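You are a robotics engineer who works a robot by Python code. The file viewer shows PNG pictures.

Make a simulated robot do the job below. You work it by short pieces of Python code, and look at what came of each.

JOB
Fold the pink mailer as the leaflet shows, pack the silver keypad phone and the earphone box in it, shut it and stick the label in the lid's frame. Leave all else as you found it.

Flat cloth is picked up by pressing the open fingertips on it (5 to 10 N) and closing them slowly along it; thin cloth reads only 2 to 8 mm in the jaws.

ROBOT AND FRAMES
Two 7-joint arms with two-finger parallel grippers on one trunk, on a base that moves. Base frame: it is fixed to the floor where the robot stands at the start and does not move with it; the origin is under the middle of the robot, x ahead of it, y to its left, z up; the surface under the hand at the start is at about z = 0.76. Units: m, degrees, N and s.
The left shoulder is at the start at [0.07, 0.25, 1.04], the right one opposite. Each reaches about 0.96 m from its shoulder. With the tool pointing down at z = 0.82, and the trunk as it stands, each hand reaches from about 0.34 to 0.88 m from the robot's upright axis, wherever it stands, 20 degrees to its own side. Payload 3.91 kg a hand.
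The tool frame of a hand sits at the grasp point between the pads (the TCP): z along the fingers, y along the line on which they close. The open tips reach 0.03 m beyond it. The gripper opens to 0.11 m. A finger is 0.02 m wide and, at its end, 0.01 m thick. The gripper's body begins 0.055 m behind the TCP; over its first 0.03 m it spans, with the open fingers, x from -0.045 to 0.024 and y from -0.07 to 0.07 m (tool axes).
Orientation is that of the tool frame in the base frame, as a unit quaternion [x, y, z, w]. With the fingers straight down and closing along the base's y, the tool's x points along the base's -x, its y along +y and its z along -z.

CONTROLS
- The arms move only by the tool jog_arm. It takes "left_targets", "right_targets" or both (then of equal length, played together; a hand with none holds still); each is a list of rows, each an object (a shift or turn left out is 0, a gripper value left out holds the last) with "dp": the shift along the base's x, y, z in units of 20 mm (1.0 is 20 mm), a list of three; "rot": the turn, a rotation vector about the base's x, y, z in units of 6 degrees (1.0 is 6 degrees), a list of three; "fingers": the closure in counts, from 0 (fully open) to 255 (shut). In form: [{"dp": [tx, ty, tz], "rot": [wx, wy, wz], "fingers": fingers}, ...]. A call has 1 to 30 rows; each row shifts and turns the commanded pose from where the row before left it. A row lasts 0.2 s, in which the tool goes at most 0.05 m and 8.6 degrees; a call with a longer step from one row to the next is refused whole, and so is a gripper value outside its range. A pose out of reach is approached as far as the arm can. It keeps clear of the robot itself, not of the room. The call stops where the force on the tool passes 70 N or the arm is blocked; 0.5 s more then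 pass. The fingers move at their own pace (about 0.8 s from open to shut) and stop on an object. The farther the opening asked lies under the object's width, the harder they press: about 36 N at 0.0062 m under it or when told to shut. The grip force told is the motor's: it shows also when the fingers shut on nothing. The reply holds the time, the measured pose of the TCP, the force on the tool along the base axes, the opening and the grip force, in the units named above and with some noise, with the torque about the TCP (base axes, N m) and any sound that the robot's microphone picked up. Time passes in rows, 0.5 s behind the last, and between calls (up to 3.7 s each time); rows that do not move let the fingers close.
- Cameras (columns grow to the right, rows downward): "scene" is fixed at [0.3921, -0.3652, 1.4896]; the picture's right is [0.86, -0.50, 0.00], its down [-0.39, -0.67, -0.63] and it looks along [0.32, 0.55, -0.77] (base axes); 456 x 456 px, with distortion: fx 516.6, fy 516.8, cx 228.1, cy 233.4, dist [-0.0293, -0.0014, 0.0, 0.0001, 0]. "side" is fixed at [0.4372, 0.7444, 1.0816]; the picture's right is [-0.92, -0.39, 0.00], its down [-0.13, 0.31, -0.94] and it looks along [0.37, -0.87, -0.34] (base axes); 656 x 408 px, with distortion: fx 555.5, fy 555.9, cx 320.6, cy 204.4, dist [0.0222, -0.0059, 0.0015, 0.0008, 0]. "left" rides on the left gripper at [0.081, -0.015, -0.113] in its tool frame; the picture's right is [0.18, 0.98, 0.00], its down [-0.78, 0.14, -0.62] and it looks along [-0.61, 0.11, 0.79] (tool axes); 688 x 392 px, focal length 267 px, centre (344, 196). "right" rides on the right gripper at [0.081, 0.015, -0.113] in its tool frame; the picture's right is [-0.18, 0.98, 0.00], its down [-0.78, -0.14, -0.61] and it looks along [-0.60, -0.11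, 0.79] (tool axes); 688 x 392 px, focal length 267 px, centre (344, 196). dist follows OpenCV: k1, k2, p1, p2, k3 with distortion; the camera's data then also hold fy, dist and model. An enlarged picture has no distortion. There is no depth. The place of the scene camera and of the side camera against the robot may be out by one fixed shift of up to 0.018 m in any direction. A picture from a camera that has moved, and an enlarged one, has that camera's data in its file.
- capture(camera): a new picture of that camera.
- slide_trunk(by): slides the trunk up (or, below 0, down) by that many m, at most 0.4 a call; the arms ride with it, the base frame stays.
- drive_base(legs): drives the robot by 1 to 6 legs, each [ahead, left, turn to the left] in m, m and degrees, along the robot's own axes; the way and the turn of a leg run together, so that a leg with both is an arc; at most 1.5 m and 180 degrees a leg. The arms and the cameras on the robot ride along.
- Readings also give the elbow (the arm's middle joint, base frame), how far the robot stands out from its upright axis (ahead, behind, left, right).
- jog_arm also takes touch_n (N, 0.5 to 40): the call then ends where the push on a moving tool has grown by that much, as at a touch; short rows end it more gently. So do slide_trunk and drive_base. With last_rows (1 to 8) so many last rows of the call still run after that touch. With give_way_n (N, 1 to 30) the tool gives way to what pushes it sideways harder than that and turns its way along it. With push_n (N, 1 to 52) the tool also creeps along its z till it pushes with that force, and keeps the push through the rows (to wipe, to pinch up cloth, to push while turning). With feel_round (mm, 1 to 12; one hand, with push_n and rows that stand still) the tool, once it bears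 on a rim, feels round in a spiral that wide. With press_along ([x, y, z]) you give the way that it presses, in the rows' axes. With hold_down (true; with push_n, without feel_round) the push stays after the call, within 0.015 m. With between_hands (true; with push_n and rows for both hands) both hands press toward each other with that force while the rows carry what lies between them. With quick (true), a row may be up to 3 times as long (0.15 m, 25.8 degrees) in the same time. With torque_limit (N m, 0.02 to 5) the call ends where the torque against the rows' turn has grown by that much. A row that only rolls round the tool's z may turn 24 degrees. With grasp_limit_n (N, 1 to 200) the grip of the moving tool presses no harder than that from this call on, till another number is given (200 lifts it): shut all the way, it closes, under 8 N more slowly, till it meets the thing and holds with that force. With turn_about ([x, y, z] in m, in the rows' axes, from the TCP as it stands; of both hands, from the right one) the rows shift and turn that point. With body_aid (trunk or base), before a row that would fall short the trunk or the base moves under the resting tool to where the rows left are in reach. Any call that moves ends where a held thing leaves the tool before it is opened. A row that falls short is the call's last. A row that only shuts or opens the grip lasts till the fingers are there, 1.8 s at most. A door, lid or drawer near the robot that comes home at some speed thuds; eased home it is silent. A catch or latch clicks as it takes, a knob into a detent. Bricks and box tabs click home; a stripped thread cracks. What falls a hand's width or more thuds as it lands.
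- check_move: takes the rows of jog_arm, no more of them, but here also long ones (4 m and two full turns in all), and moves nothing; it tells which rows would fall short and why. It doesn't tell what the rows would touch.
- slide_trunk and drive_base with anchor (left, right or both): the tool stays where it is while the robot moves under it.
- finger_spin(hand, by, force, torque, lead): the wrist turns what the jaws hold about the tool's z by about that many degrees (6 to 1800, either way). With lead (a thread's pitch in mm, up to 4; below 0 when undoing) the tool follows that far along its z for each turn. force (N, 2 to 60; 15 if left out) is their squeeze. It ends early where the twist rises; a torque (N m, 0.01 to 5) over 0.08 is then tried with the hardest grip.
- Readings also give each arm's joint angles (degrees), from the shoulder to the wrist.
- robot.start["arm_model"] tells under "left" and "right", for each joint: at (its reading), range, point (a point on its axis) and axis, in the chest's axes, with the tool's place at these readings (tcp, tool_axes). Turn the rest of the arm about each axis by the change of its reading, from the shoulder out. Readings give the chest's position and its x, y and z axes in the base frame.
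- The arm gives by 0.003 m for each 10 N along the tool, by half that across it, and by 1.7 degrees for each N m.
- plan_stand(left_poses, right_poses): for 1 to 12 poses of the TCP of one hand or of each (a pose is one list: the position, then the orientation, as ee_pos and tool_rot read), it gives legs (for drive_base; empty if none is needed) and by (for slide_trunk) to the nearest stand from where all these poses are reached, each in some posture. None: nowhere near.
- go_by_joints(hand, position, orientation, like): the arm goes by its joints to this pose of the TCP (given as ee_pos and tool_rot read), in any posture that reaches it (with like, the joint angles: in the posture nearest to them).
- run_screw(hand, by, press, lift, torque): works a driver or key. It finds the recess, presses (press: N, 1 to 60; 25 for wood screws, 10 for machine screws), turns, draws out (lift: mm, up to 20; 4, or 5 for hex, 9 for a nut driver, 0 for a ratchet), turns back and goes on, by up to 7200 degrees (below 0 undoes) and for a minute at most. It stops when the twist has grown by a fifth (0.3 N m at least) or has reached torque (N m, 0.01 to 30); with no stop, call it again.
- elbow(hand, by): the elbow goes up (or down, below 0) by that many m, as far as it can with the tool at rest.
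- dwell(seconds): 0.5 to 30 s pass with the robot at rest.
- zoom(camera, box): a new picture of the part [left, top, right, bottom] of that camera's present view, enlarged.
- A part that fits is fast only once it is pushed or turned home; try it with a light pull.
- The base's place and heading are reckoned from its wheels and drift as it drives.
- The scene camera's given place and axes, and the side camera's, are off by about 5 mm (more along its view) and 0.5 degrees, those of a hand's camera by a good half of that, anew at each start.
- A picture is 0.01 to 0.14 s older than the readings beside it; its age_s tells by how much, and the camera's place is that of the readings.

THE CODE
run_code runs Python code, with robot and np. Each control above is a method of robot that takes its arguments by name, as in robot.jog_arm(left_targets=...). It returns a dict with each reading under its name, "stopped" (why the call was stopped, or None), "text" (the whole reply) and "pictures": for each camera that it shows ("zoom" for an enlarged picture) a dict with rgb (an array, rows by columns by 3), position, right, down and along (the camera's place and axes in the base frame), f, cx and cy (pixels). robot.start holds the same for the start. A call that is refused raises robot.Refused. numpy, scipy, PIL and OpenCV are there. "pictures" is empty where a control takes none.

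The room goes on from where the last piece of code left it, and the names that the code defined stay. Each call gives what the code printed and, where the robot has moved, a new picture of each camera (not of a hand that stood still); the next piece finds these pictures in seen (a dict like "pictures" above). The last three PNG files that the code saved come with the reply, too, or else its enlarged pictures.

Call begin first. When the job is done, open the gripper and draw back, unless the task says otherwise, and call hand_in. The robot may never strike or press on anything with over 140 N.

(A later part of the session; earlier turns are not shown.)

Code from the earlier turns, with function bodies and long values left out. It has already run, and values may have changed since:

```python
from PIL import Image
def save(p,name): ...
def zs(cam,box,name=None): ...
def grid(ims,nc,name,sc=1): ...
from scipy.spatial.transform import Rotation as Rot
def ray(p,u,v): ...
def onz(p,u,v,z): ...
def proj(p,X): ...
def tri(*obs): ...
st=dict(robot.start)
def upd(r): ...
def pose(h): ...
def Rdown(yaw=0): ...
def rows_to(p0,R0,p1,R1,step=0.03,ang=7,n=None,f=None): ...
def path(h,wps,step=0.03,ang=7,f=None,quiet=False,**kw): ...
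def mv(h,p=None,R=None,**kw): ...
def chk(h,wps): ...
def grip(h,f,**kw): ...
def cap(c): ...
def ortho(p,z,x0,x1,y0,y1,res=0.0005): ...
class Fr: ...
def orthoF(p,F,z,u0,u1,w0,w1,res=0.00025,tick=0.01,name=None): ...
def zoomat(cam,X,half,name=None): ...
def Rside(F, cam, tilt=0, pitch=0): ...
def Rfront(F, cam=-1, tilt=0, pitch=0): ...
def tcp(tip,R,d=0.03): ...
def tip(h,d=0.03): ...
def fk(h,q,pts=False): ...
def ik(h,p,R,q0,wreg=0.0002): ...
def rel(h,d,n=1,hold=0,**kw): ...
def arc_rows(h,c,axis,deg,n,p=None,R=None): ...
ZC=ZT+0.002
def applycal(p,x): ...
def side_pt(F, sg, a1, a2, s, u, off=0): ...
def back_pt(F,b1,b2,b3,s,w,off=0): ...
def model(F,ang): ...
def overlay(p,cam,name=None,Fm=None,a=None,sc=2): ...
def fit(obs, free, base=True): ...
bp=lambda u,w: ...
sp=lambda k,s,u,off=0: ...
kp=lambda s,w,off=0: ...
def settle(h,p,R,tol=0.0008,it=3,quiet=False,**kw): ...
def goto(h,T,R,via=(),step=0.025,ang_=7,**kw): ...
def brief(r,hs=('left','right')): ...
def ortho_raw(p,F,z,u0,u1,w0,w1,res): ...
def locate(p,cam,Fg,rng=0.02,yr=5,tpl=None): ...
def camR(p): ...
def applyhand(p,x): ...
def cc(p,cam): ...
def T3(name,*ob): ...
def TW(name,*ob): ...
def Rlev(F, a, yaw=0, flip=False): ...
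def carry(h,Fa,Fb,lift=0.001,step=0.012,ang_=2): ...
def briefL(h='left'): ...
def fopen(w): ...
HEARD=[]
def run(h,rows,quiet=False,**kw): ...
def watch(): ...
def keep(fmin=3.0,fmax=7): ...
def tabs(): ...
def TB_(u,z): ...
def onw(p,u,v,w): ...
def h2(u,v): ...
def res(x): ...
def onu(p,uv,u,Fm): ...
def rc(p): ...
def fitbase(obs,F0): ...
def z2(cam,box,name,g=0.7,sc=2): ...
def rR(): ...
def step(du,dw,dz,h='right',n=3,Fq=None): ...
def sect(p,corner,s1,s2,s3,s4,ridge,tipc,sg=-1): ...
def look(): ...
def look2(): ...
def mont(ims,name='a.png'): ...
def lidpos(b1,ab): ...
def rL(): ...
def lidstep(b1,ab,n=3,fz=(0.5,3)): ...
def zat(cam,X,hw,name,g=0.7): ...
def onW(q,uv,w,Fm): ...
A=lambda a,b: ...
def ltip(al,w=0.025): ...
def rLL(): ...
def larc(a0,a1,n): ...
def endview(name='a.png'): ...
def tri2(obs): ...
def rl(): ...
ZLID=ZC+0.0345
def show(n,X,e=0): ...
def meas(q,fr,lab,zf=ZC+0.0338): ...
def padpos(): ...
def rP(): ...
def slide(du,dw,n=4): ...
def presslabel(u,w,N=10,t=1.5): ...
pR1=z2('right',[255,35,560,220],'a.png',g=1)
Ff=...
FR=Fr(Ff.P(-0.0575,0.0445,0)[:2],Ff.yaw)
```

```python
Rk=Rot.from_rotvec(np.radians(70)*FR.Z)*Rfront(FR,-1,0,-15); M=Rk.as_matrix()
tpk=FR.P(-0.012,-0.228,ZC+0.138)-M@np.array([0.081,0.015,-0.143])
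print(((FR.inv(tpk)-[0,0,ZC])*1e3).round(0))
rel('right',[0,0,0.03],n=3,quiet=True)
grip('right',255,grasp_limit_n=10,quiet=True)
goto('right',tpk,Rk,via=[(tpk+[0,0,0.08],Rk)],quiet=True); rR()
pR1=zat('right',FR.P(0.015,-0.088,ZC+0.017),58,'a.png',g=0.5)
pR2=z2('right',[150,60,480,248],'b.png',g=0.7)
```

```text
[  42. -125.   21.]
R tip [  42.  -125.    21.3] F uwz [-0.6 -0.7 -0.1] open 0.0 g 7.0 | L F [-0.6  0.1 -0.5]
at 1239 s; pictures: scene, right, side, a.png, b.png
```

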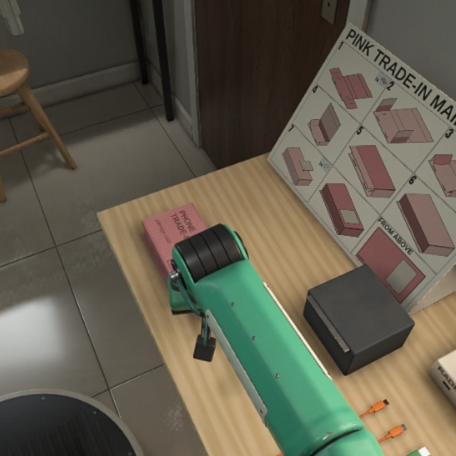

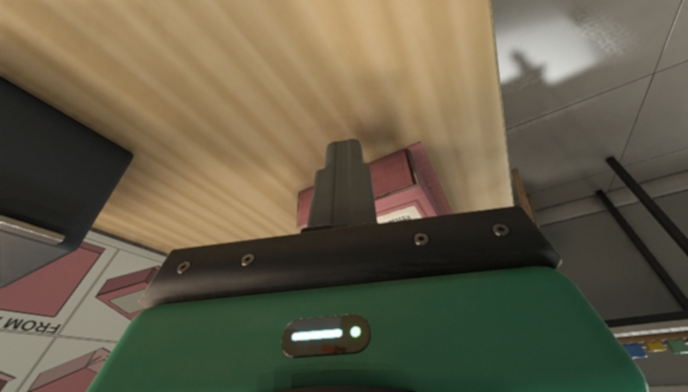

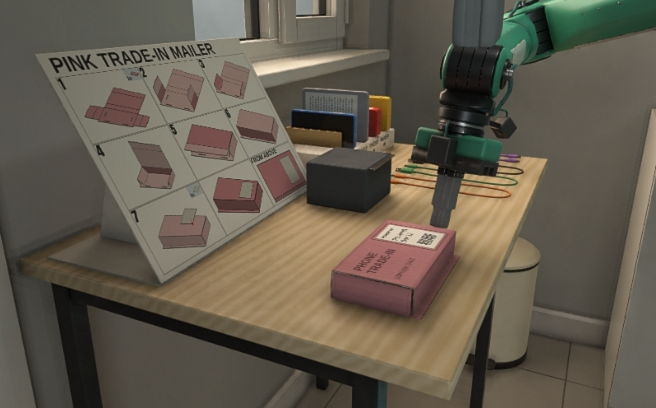

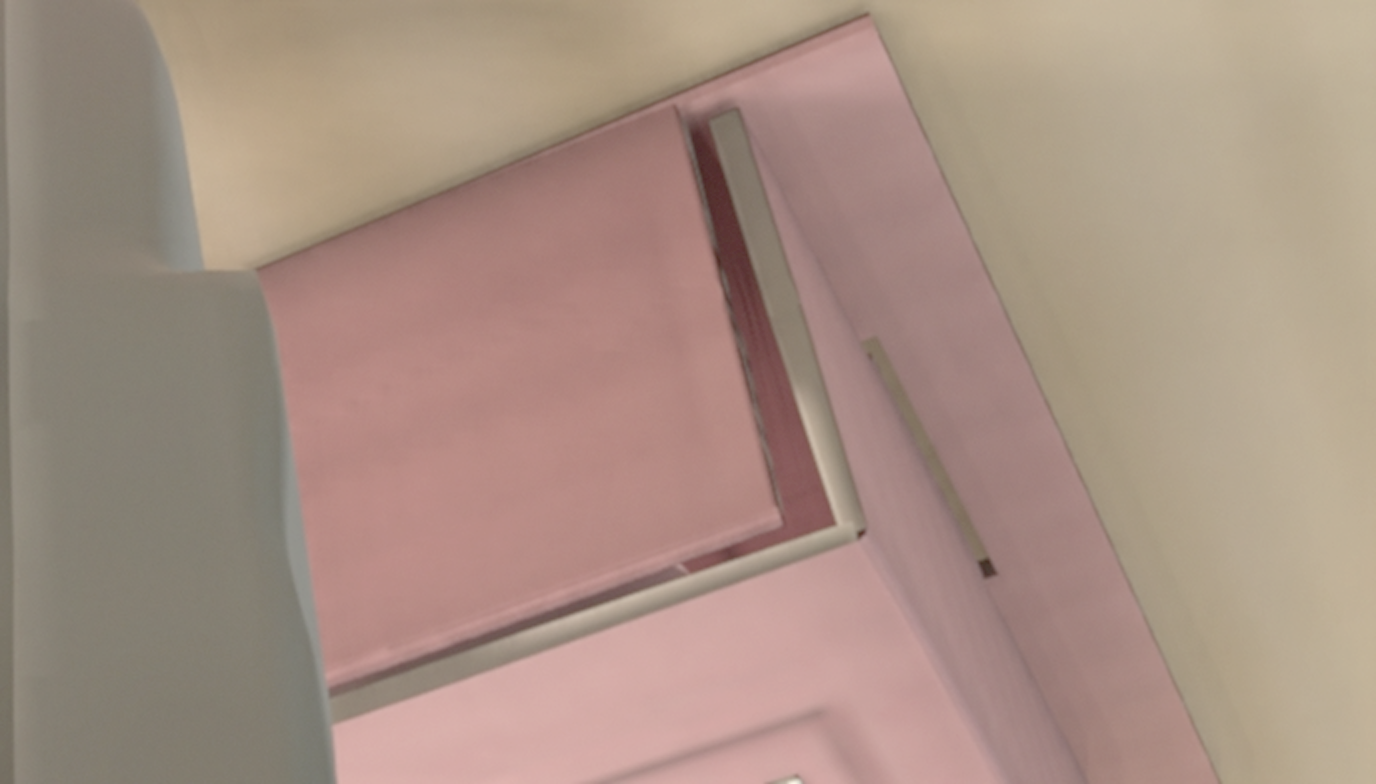

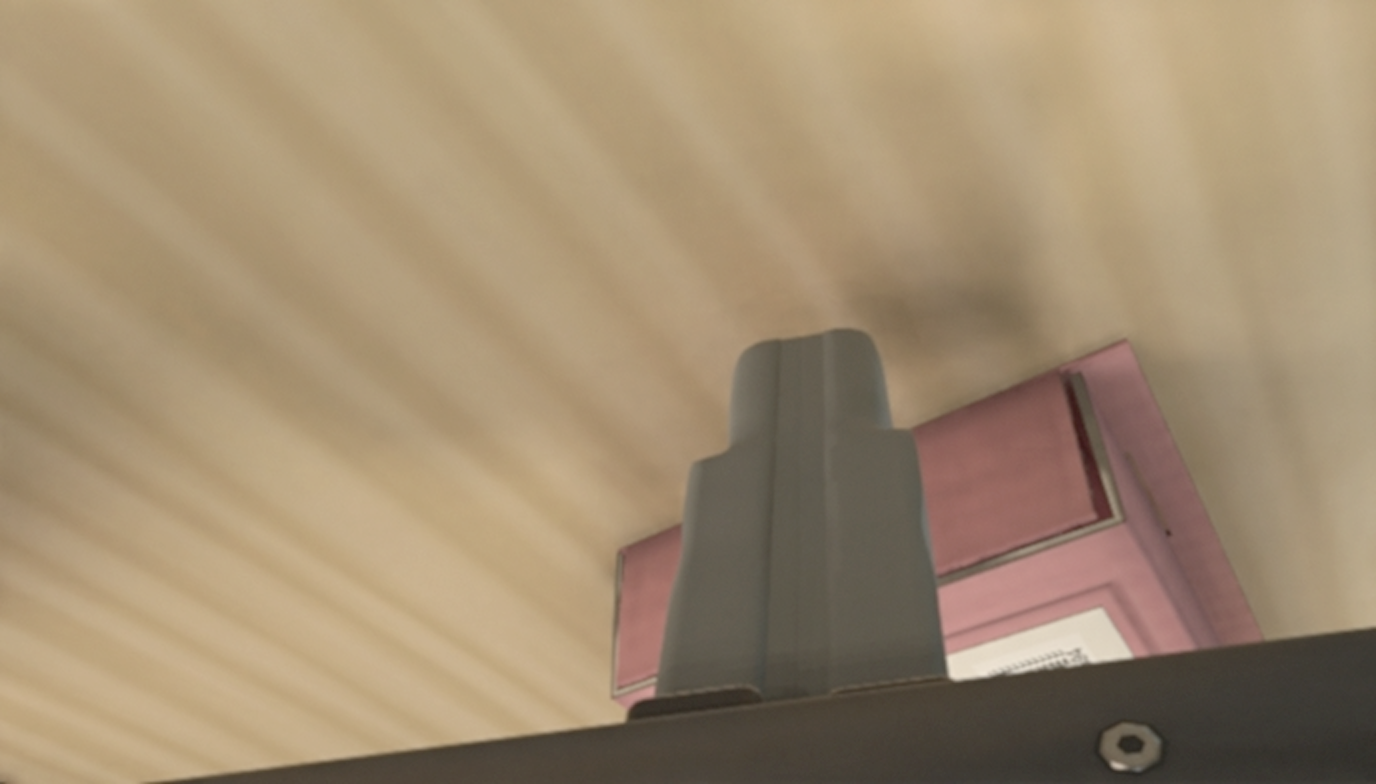

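```python
step(-22,0,0,n=4)
pR2=zat('right',FR.P(0.012,-0.088,ZC+0.017),45,'a.png',g=0.45)
step(-16,0,0,n=4)
pR3=zat('right',FR.P(0.012,-0.088,ZC+0.017),45,'b.png',g=0.45)
```

```text
R tip [  19.7 -123.8   19.5] F uwz [ 0.2 -0.3  0. ] open 0.0 g 6.1 | L F [ 0.1  0.4 -0.3]
R tip [   5.4 -123.5   21.5] F uwz [-0.1  0.5  0. ] open 0.0 g 6.5 | L F [-0.5  0.2  0.3]
at 1242 s; pictures: scene, right, side, a.png, b.png
```

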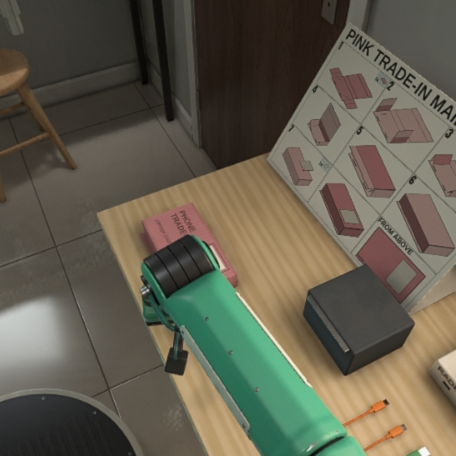

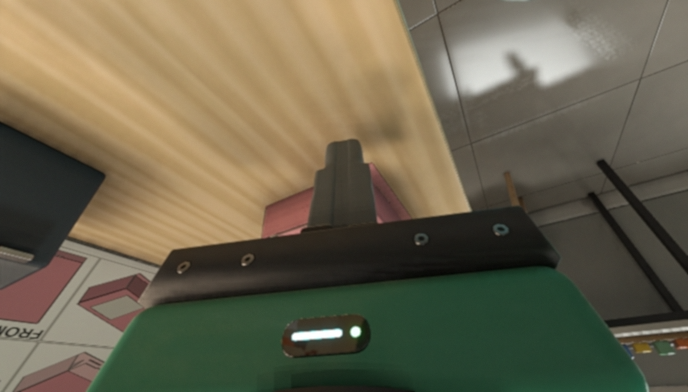

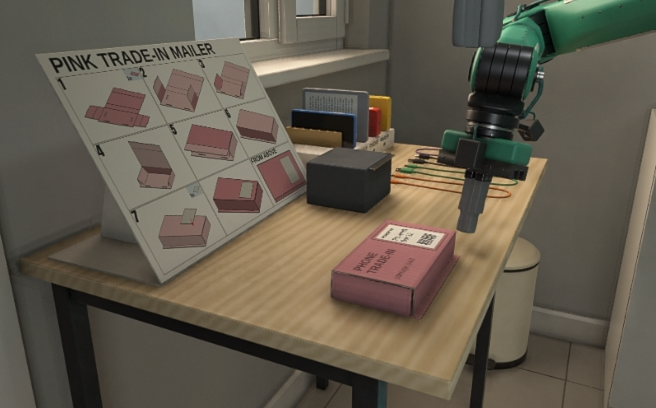

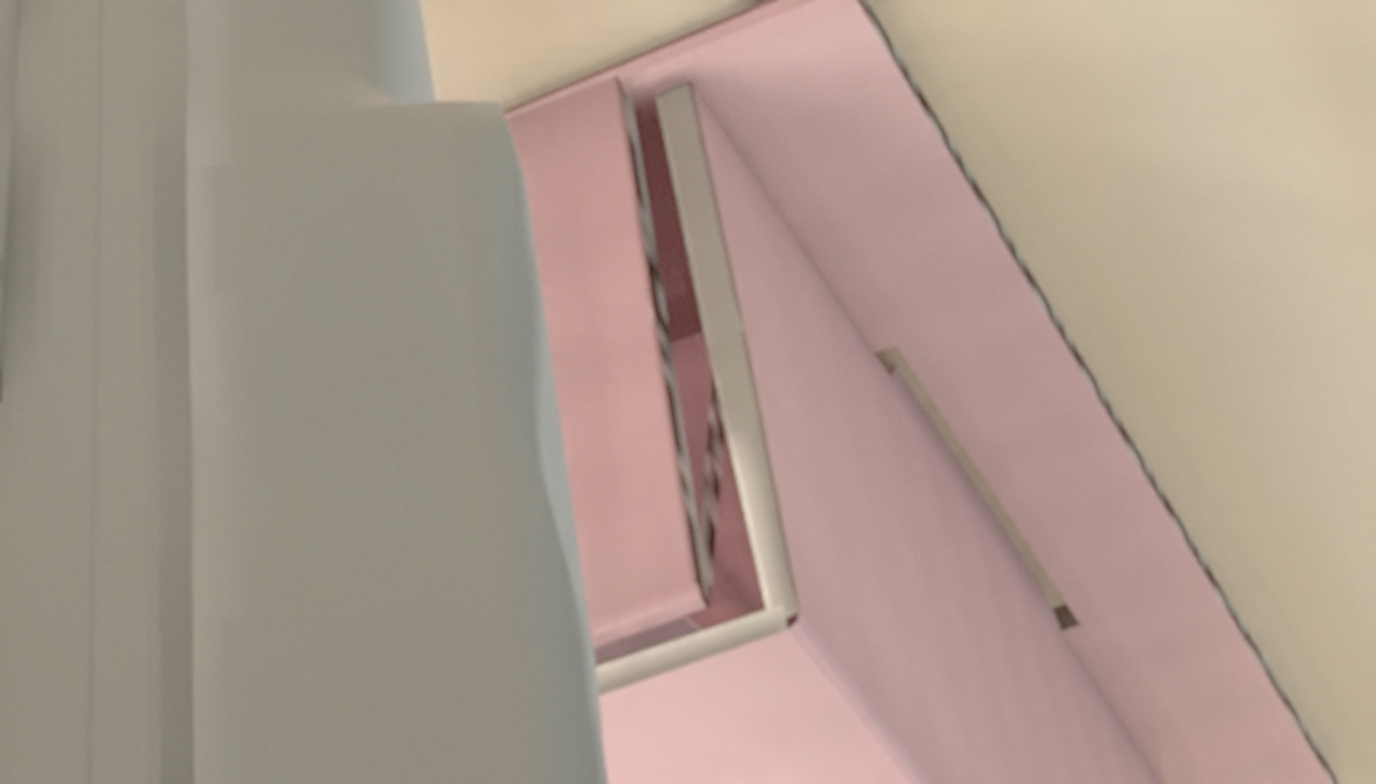

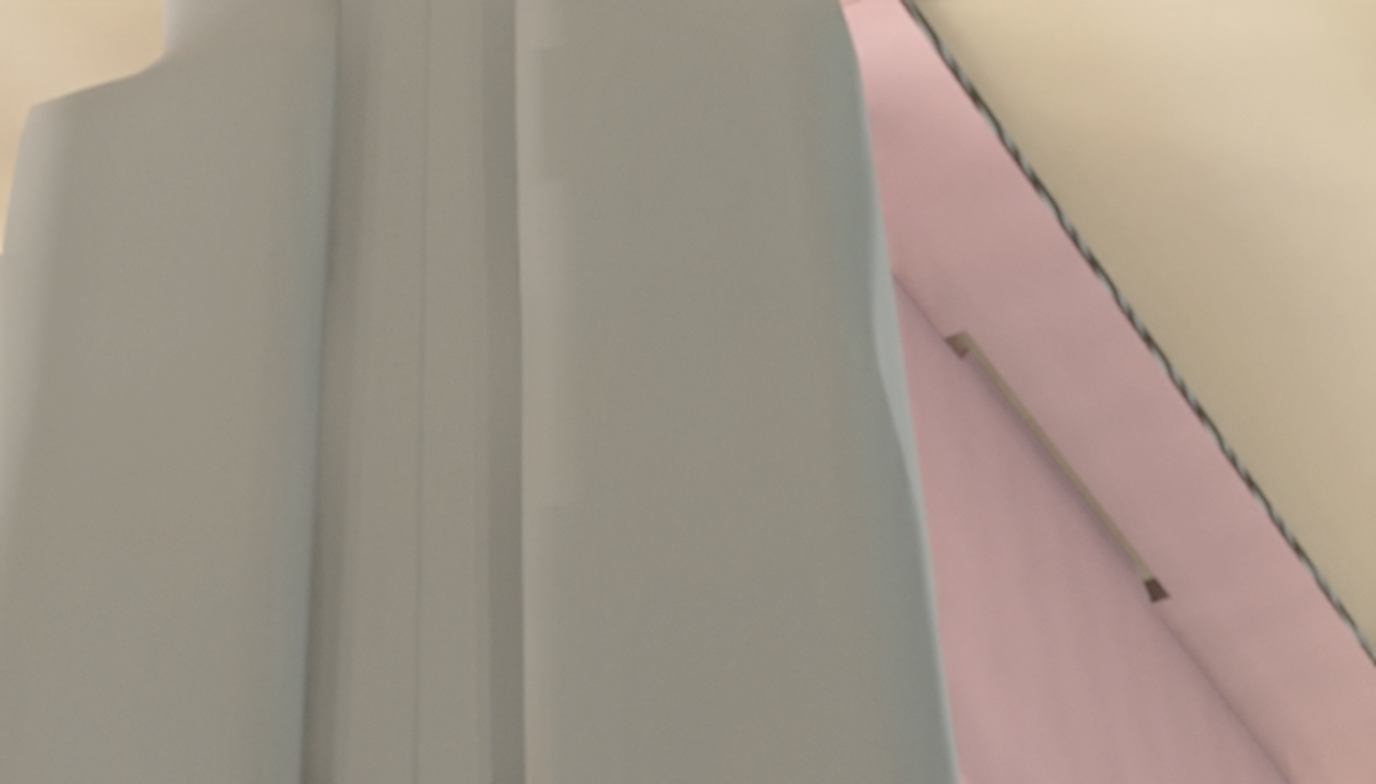

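```python
obs=[(pR2,(8.2,-62.2),(894,346)),(pR2,(8.2,-32.8),(1080,625)),(pR2,(12,-88.4),(619,77))]
Fm,zc=fitbase(obs,FR); q=rc(pR2)
for n,X in (('locked ridge',(12,-86.7,31.2)),('locked shoulder',(14.8,-69.6,0.6)),('sprung ridge',(12,-90,31)),('sprung shoulder',(14.8,-61.8,11.5))):
    print(n,(proj(q,Fm.P(X[0]/1e3,X[1]/1e3,zc+X[2]/1e3))[0]*2+0.5).round(0))
print('seen: ridge (706,604), shoulder (~712,328)')
goto('right',np.array([0.52,-0.33,1.0]),Rdown(0),via=[(tip('right')+[0,0,0.10],Rk)],quiet=True)
grip('right',0,quiet=True)
Rk2=Rot.from_rotvec(np.radians(25)*FR.Z)*Rside(FR,1,15,0); M=Rk2.as_matrix()
tpk=FR.P(-0.030,0.228,ZC+0.138)-M@np.array([0.081,-0.015,-0.143]); print(((FR.inv(tpk)-[0,0,ZC])*1e3).round(0))
r=chk('left',[(tcp(tpk+[0,0,0.08],Rk2),Rk2),(tcp(tpk,Rk2),Rk2)])
```

```text
du,dw,dyaw,dz [ 1.34 -1.8   0.47  0.  ] 0.8
locked ridge [717. 603.]
locked shoulder [723. 322.]
sprung ridge [686. 561.]
sprung shoulder [811. 563.]
seen: ridge (706,604), shoulder (~712,328)
[ 32. 130.  21.]
every row is in reach
at 1249 s; pictures: scene, right, side
```

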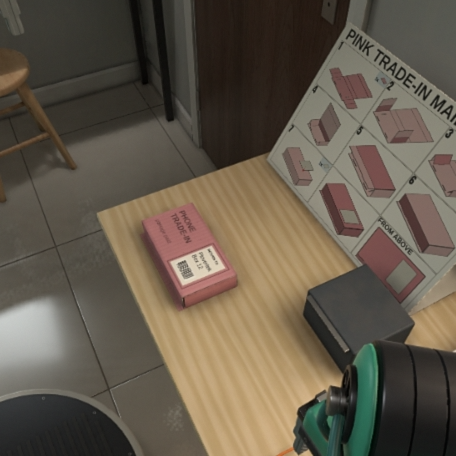

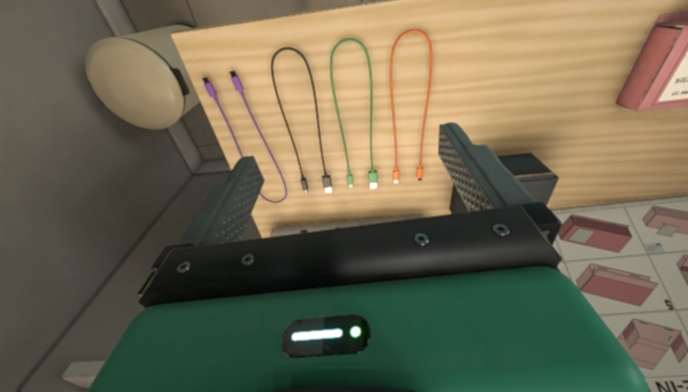

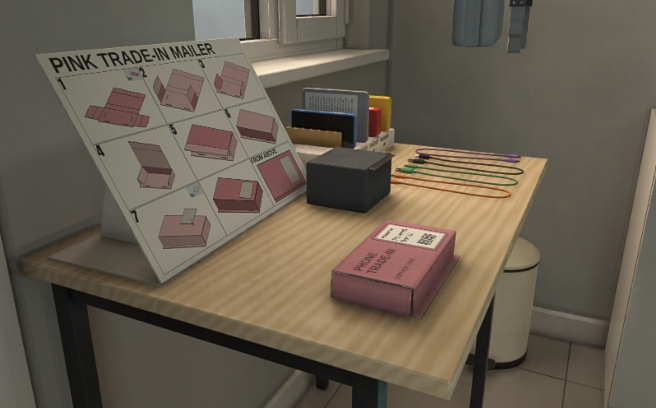

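```python
grip('left',0,quiet=True)
upd(robot.dwell(seconds=5))
pS=zat('side',FR.P(0.012,0.08,ZC+0.017),30,'a.png',g=0.55)
q=cc(pS,'side')
for n,X in (('foot',(12,88.4,0)),('locked ridge',(12,86.7,31.2)),('locked shoulder',(14.8,69.6,0.6)),('sprung shoulder',(14.8,61.8,11.5))):
    print(n,(proj(q,FR.P(X[0]/1e3,X[1]/1e3,ZC+X[2]/1e3))[0]*2+0.5).round(0))
pS2=zat('side',FR.P(0.055,0.0,ZC+0.017),85,'b.png',g=0.8)
pC=zat('scene',FR.P(0.055,0.0,ZC+0.017),62,'c.png',g=0.9)
```

```text
foot [735. 722.]
locked ridge [779. 140.]
locked shoulder [791. 524.]
sprung shoulder [847. 264.]
at 1255 s; pictures: scene, left, side, a.png, b.png, c.png
```

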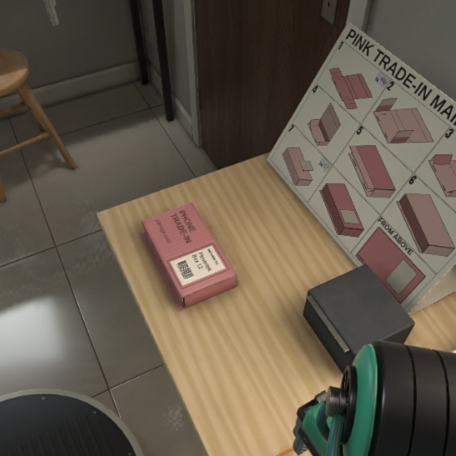

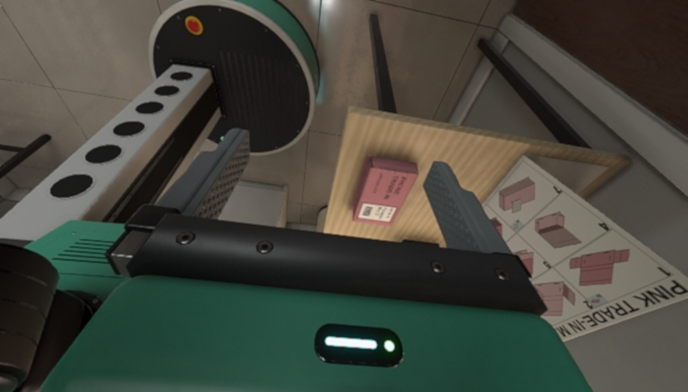

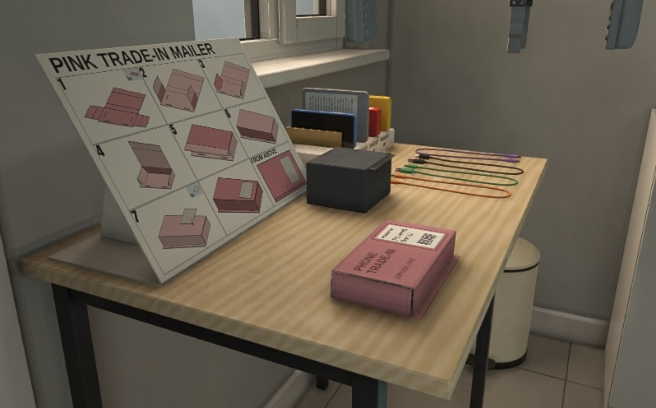

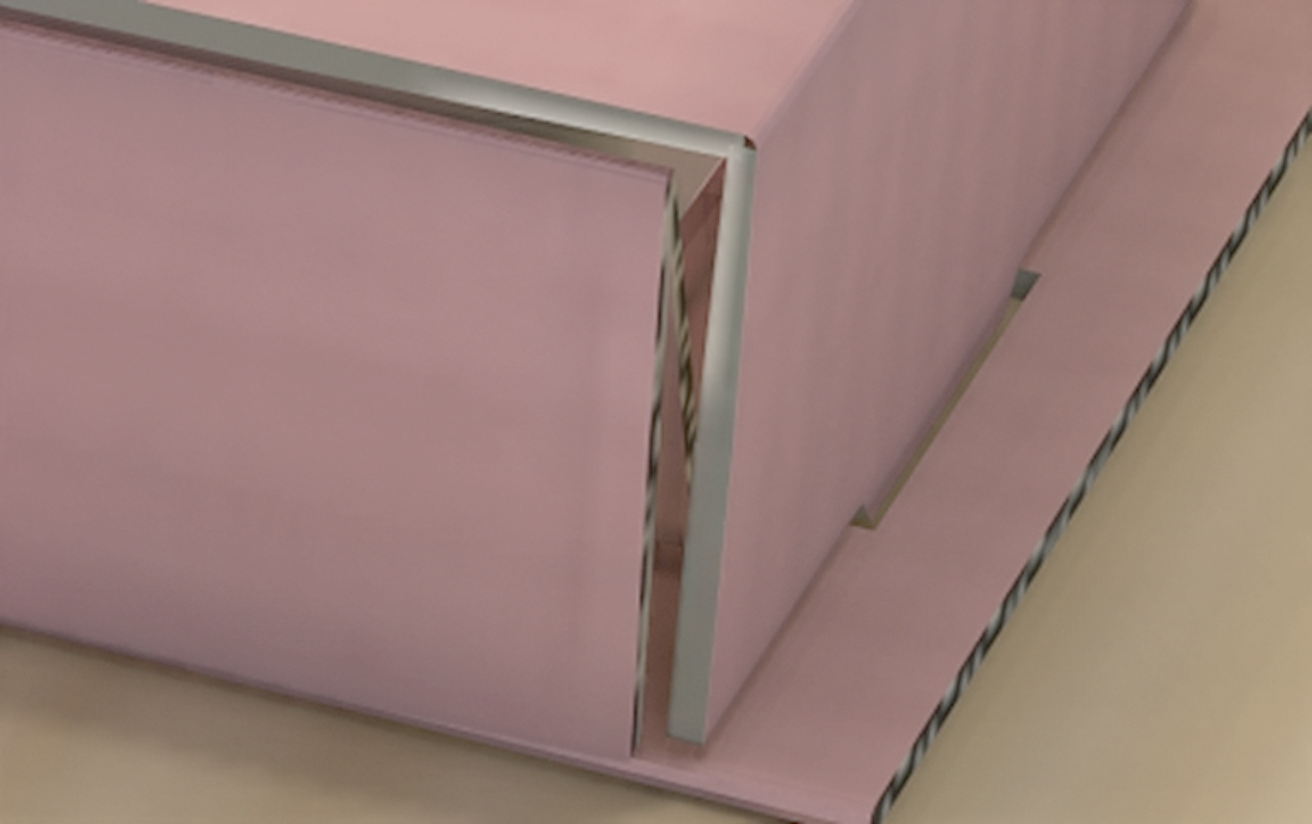

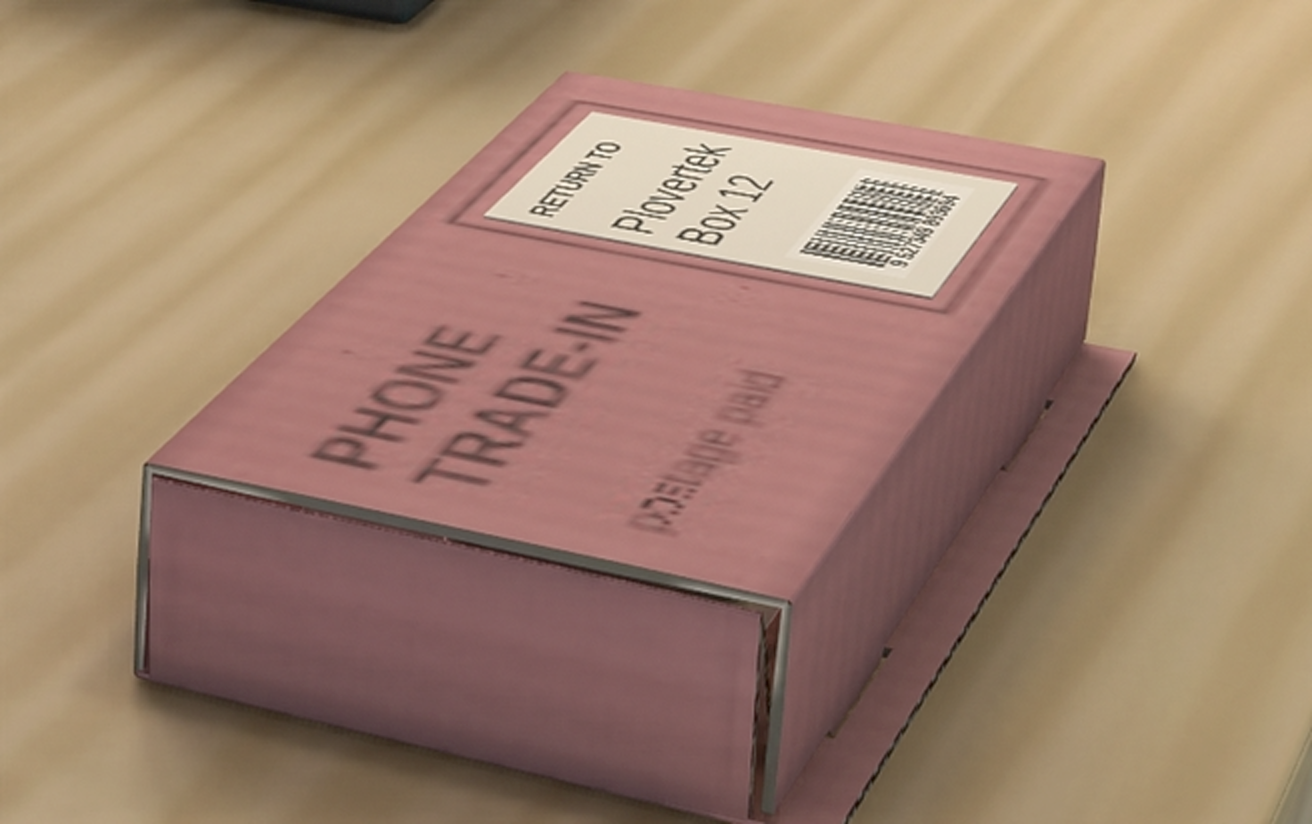

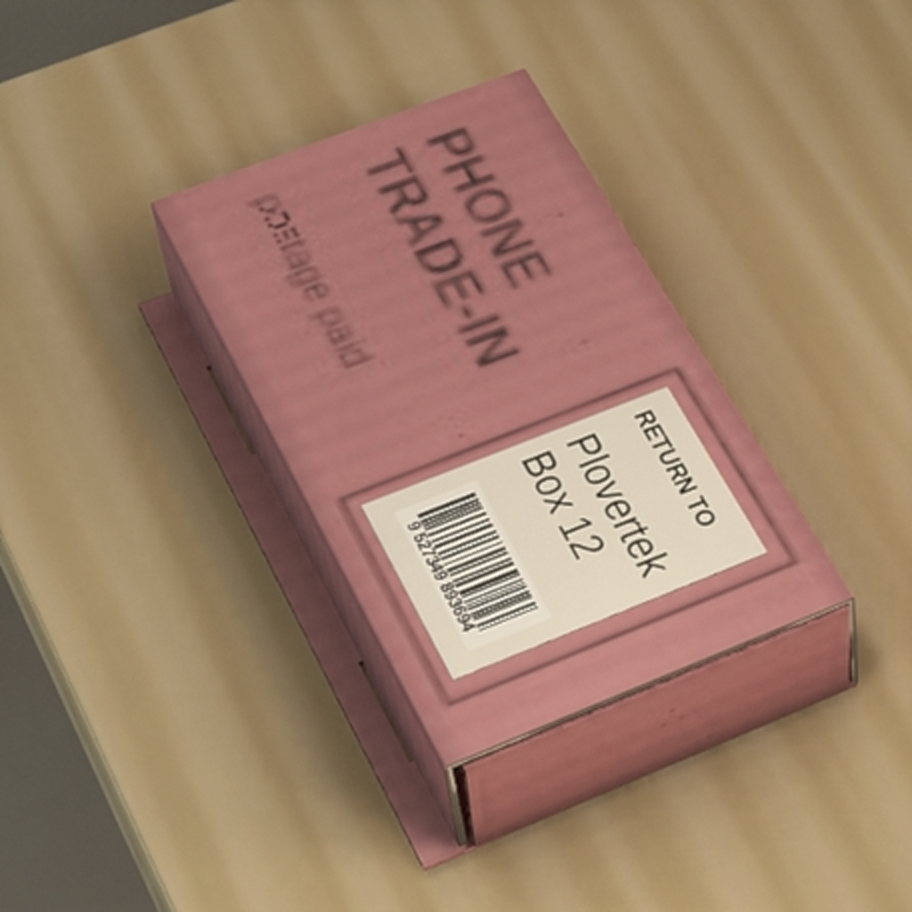

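```python
goto('right',np.array([0.42,-0.42,1.0]),Rdown(0),quiet=True)
upd(robot.dwell(seconds=25))
a=cap('side')['rgb']; b=robot.start['pictures']['side']['rgb']
Image.fromarray(np.hstack([b,a])).save('a.png')
a=cap('scene')['rgb']; b=robot.start['pictures']['scene']['rgb']
Image.fromarray(np.hstack([b,a])).save('b.png')
pS=zat('side',FR.P(0.012,0.06,ZC+0.017),42,'c.png',g=0.6)
print(st['left_width'],st['right_width'],tip('left'),tip('right'),HEARD)
```

```text
0.1099 0.1099 [0.479  0.4577 1.0592] [ 0.4199 -0.4217  1.001 ] [(359.3, ['heard: click']), (605.3, ['heard: click']), (795.3, ['heard: click']), (943.6, ['heard: click, click'])]
at 1286 s; pictures: scene, right, side, a.png, b.png, c.png
```

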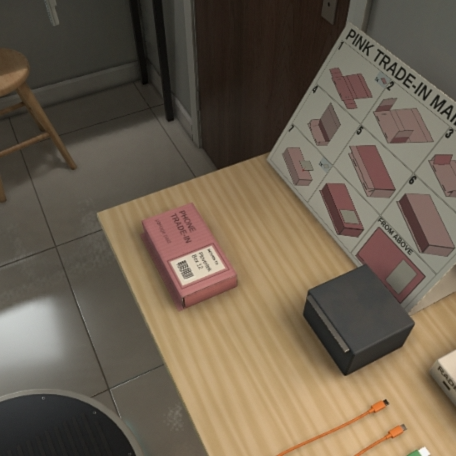

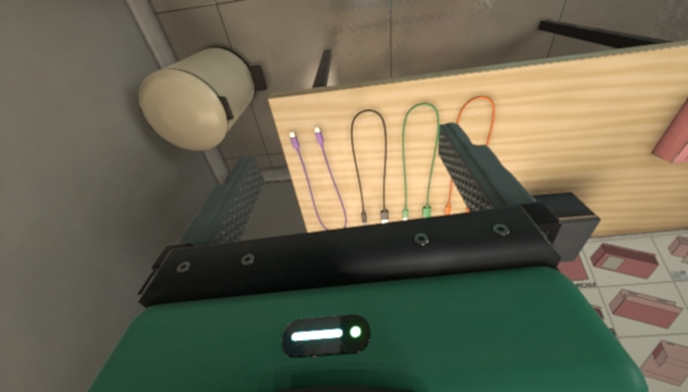

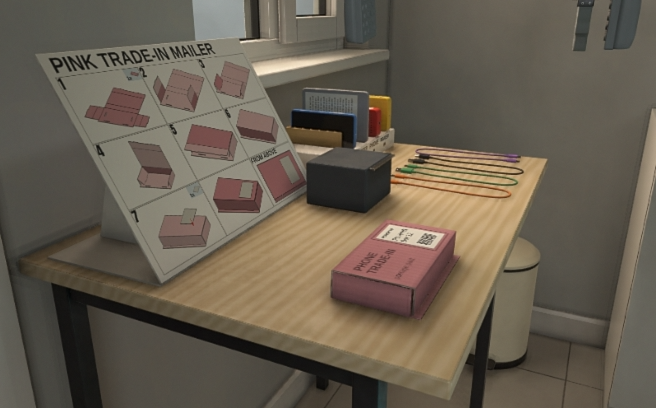

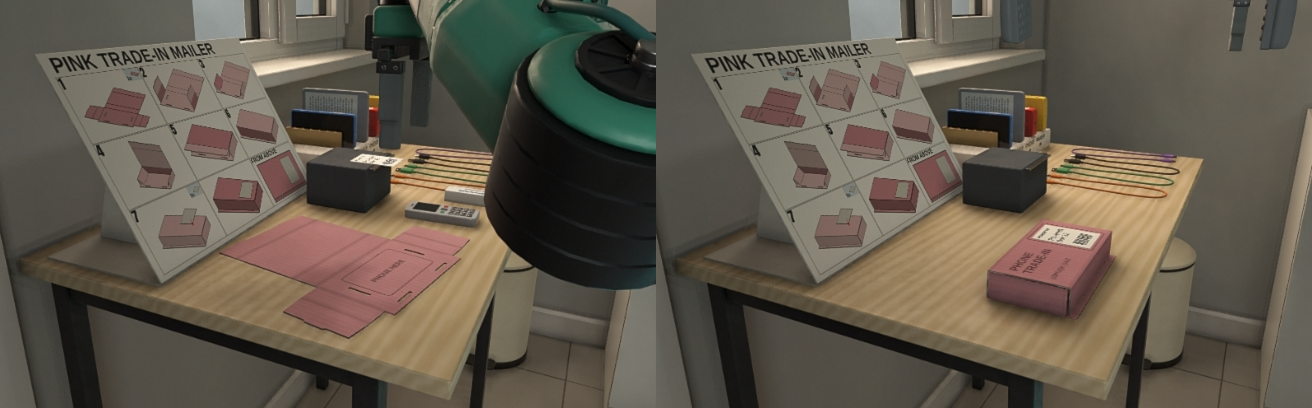

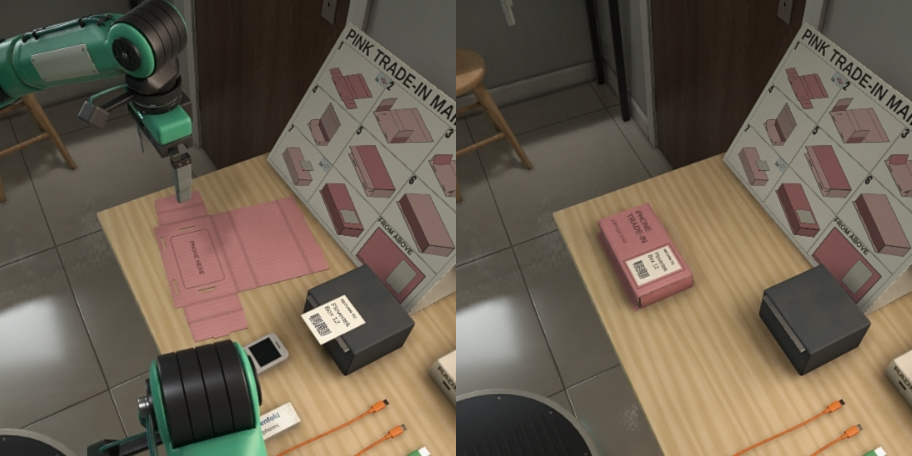

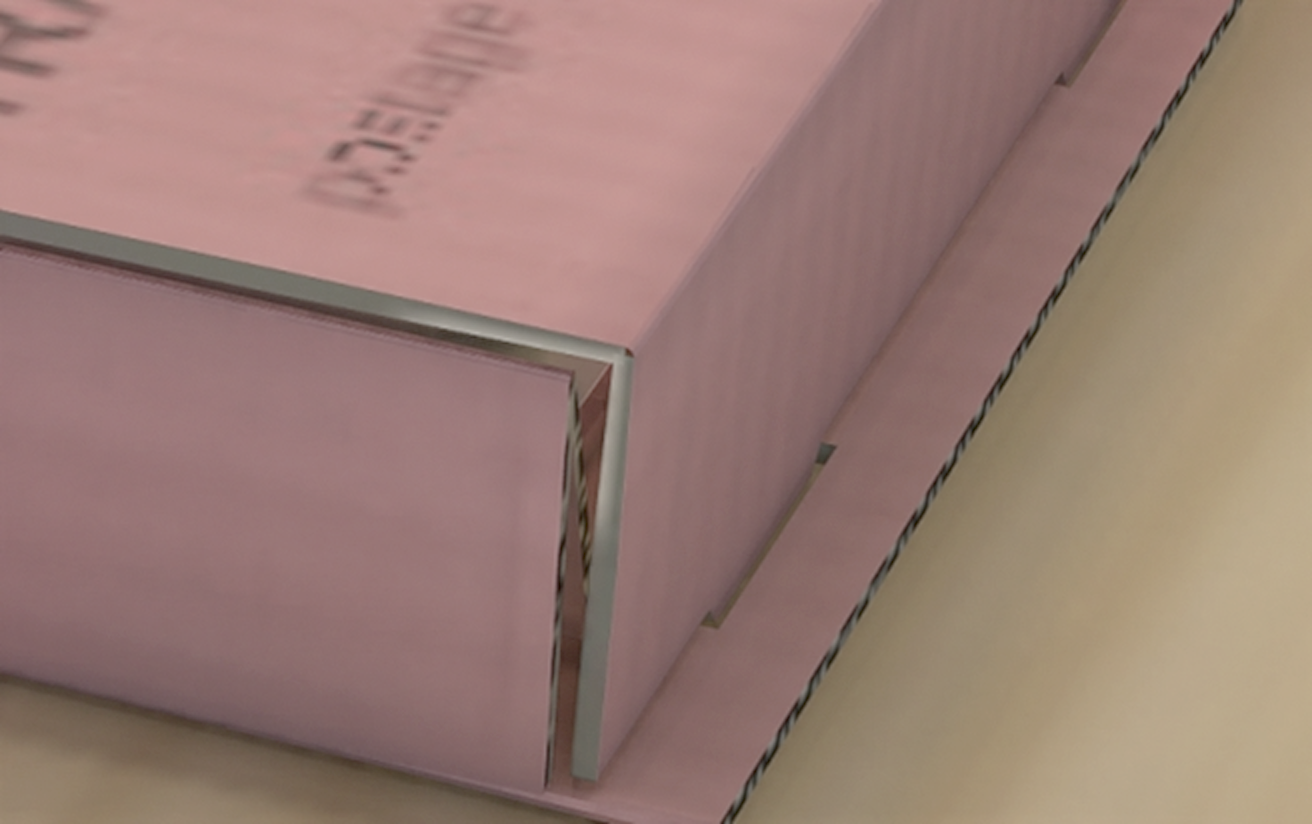

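Request:
hand_in()

```text
Handed in.
```

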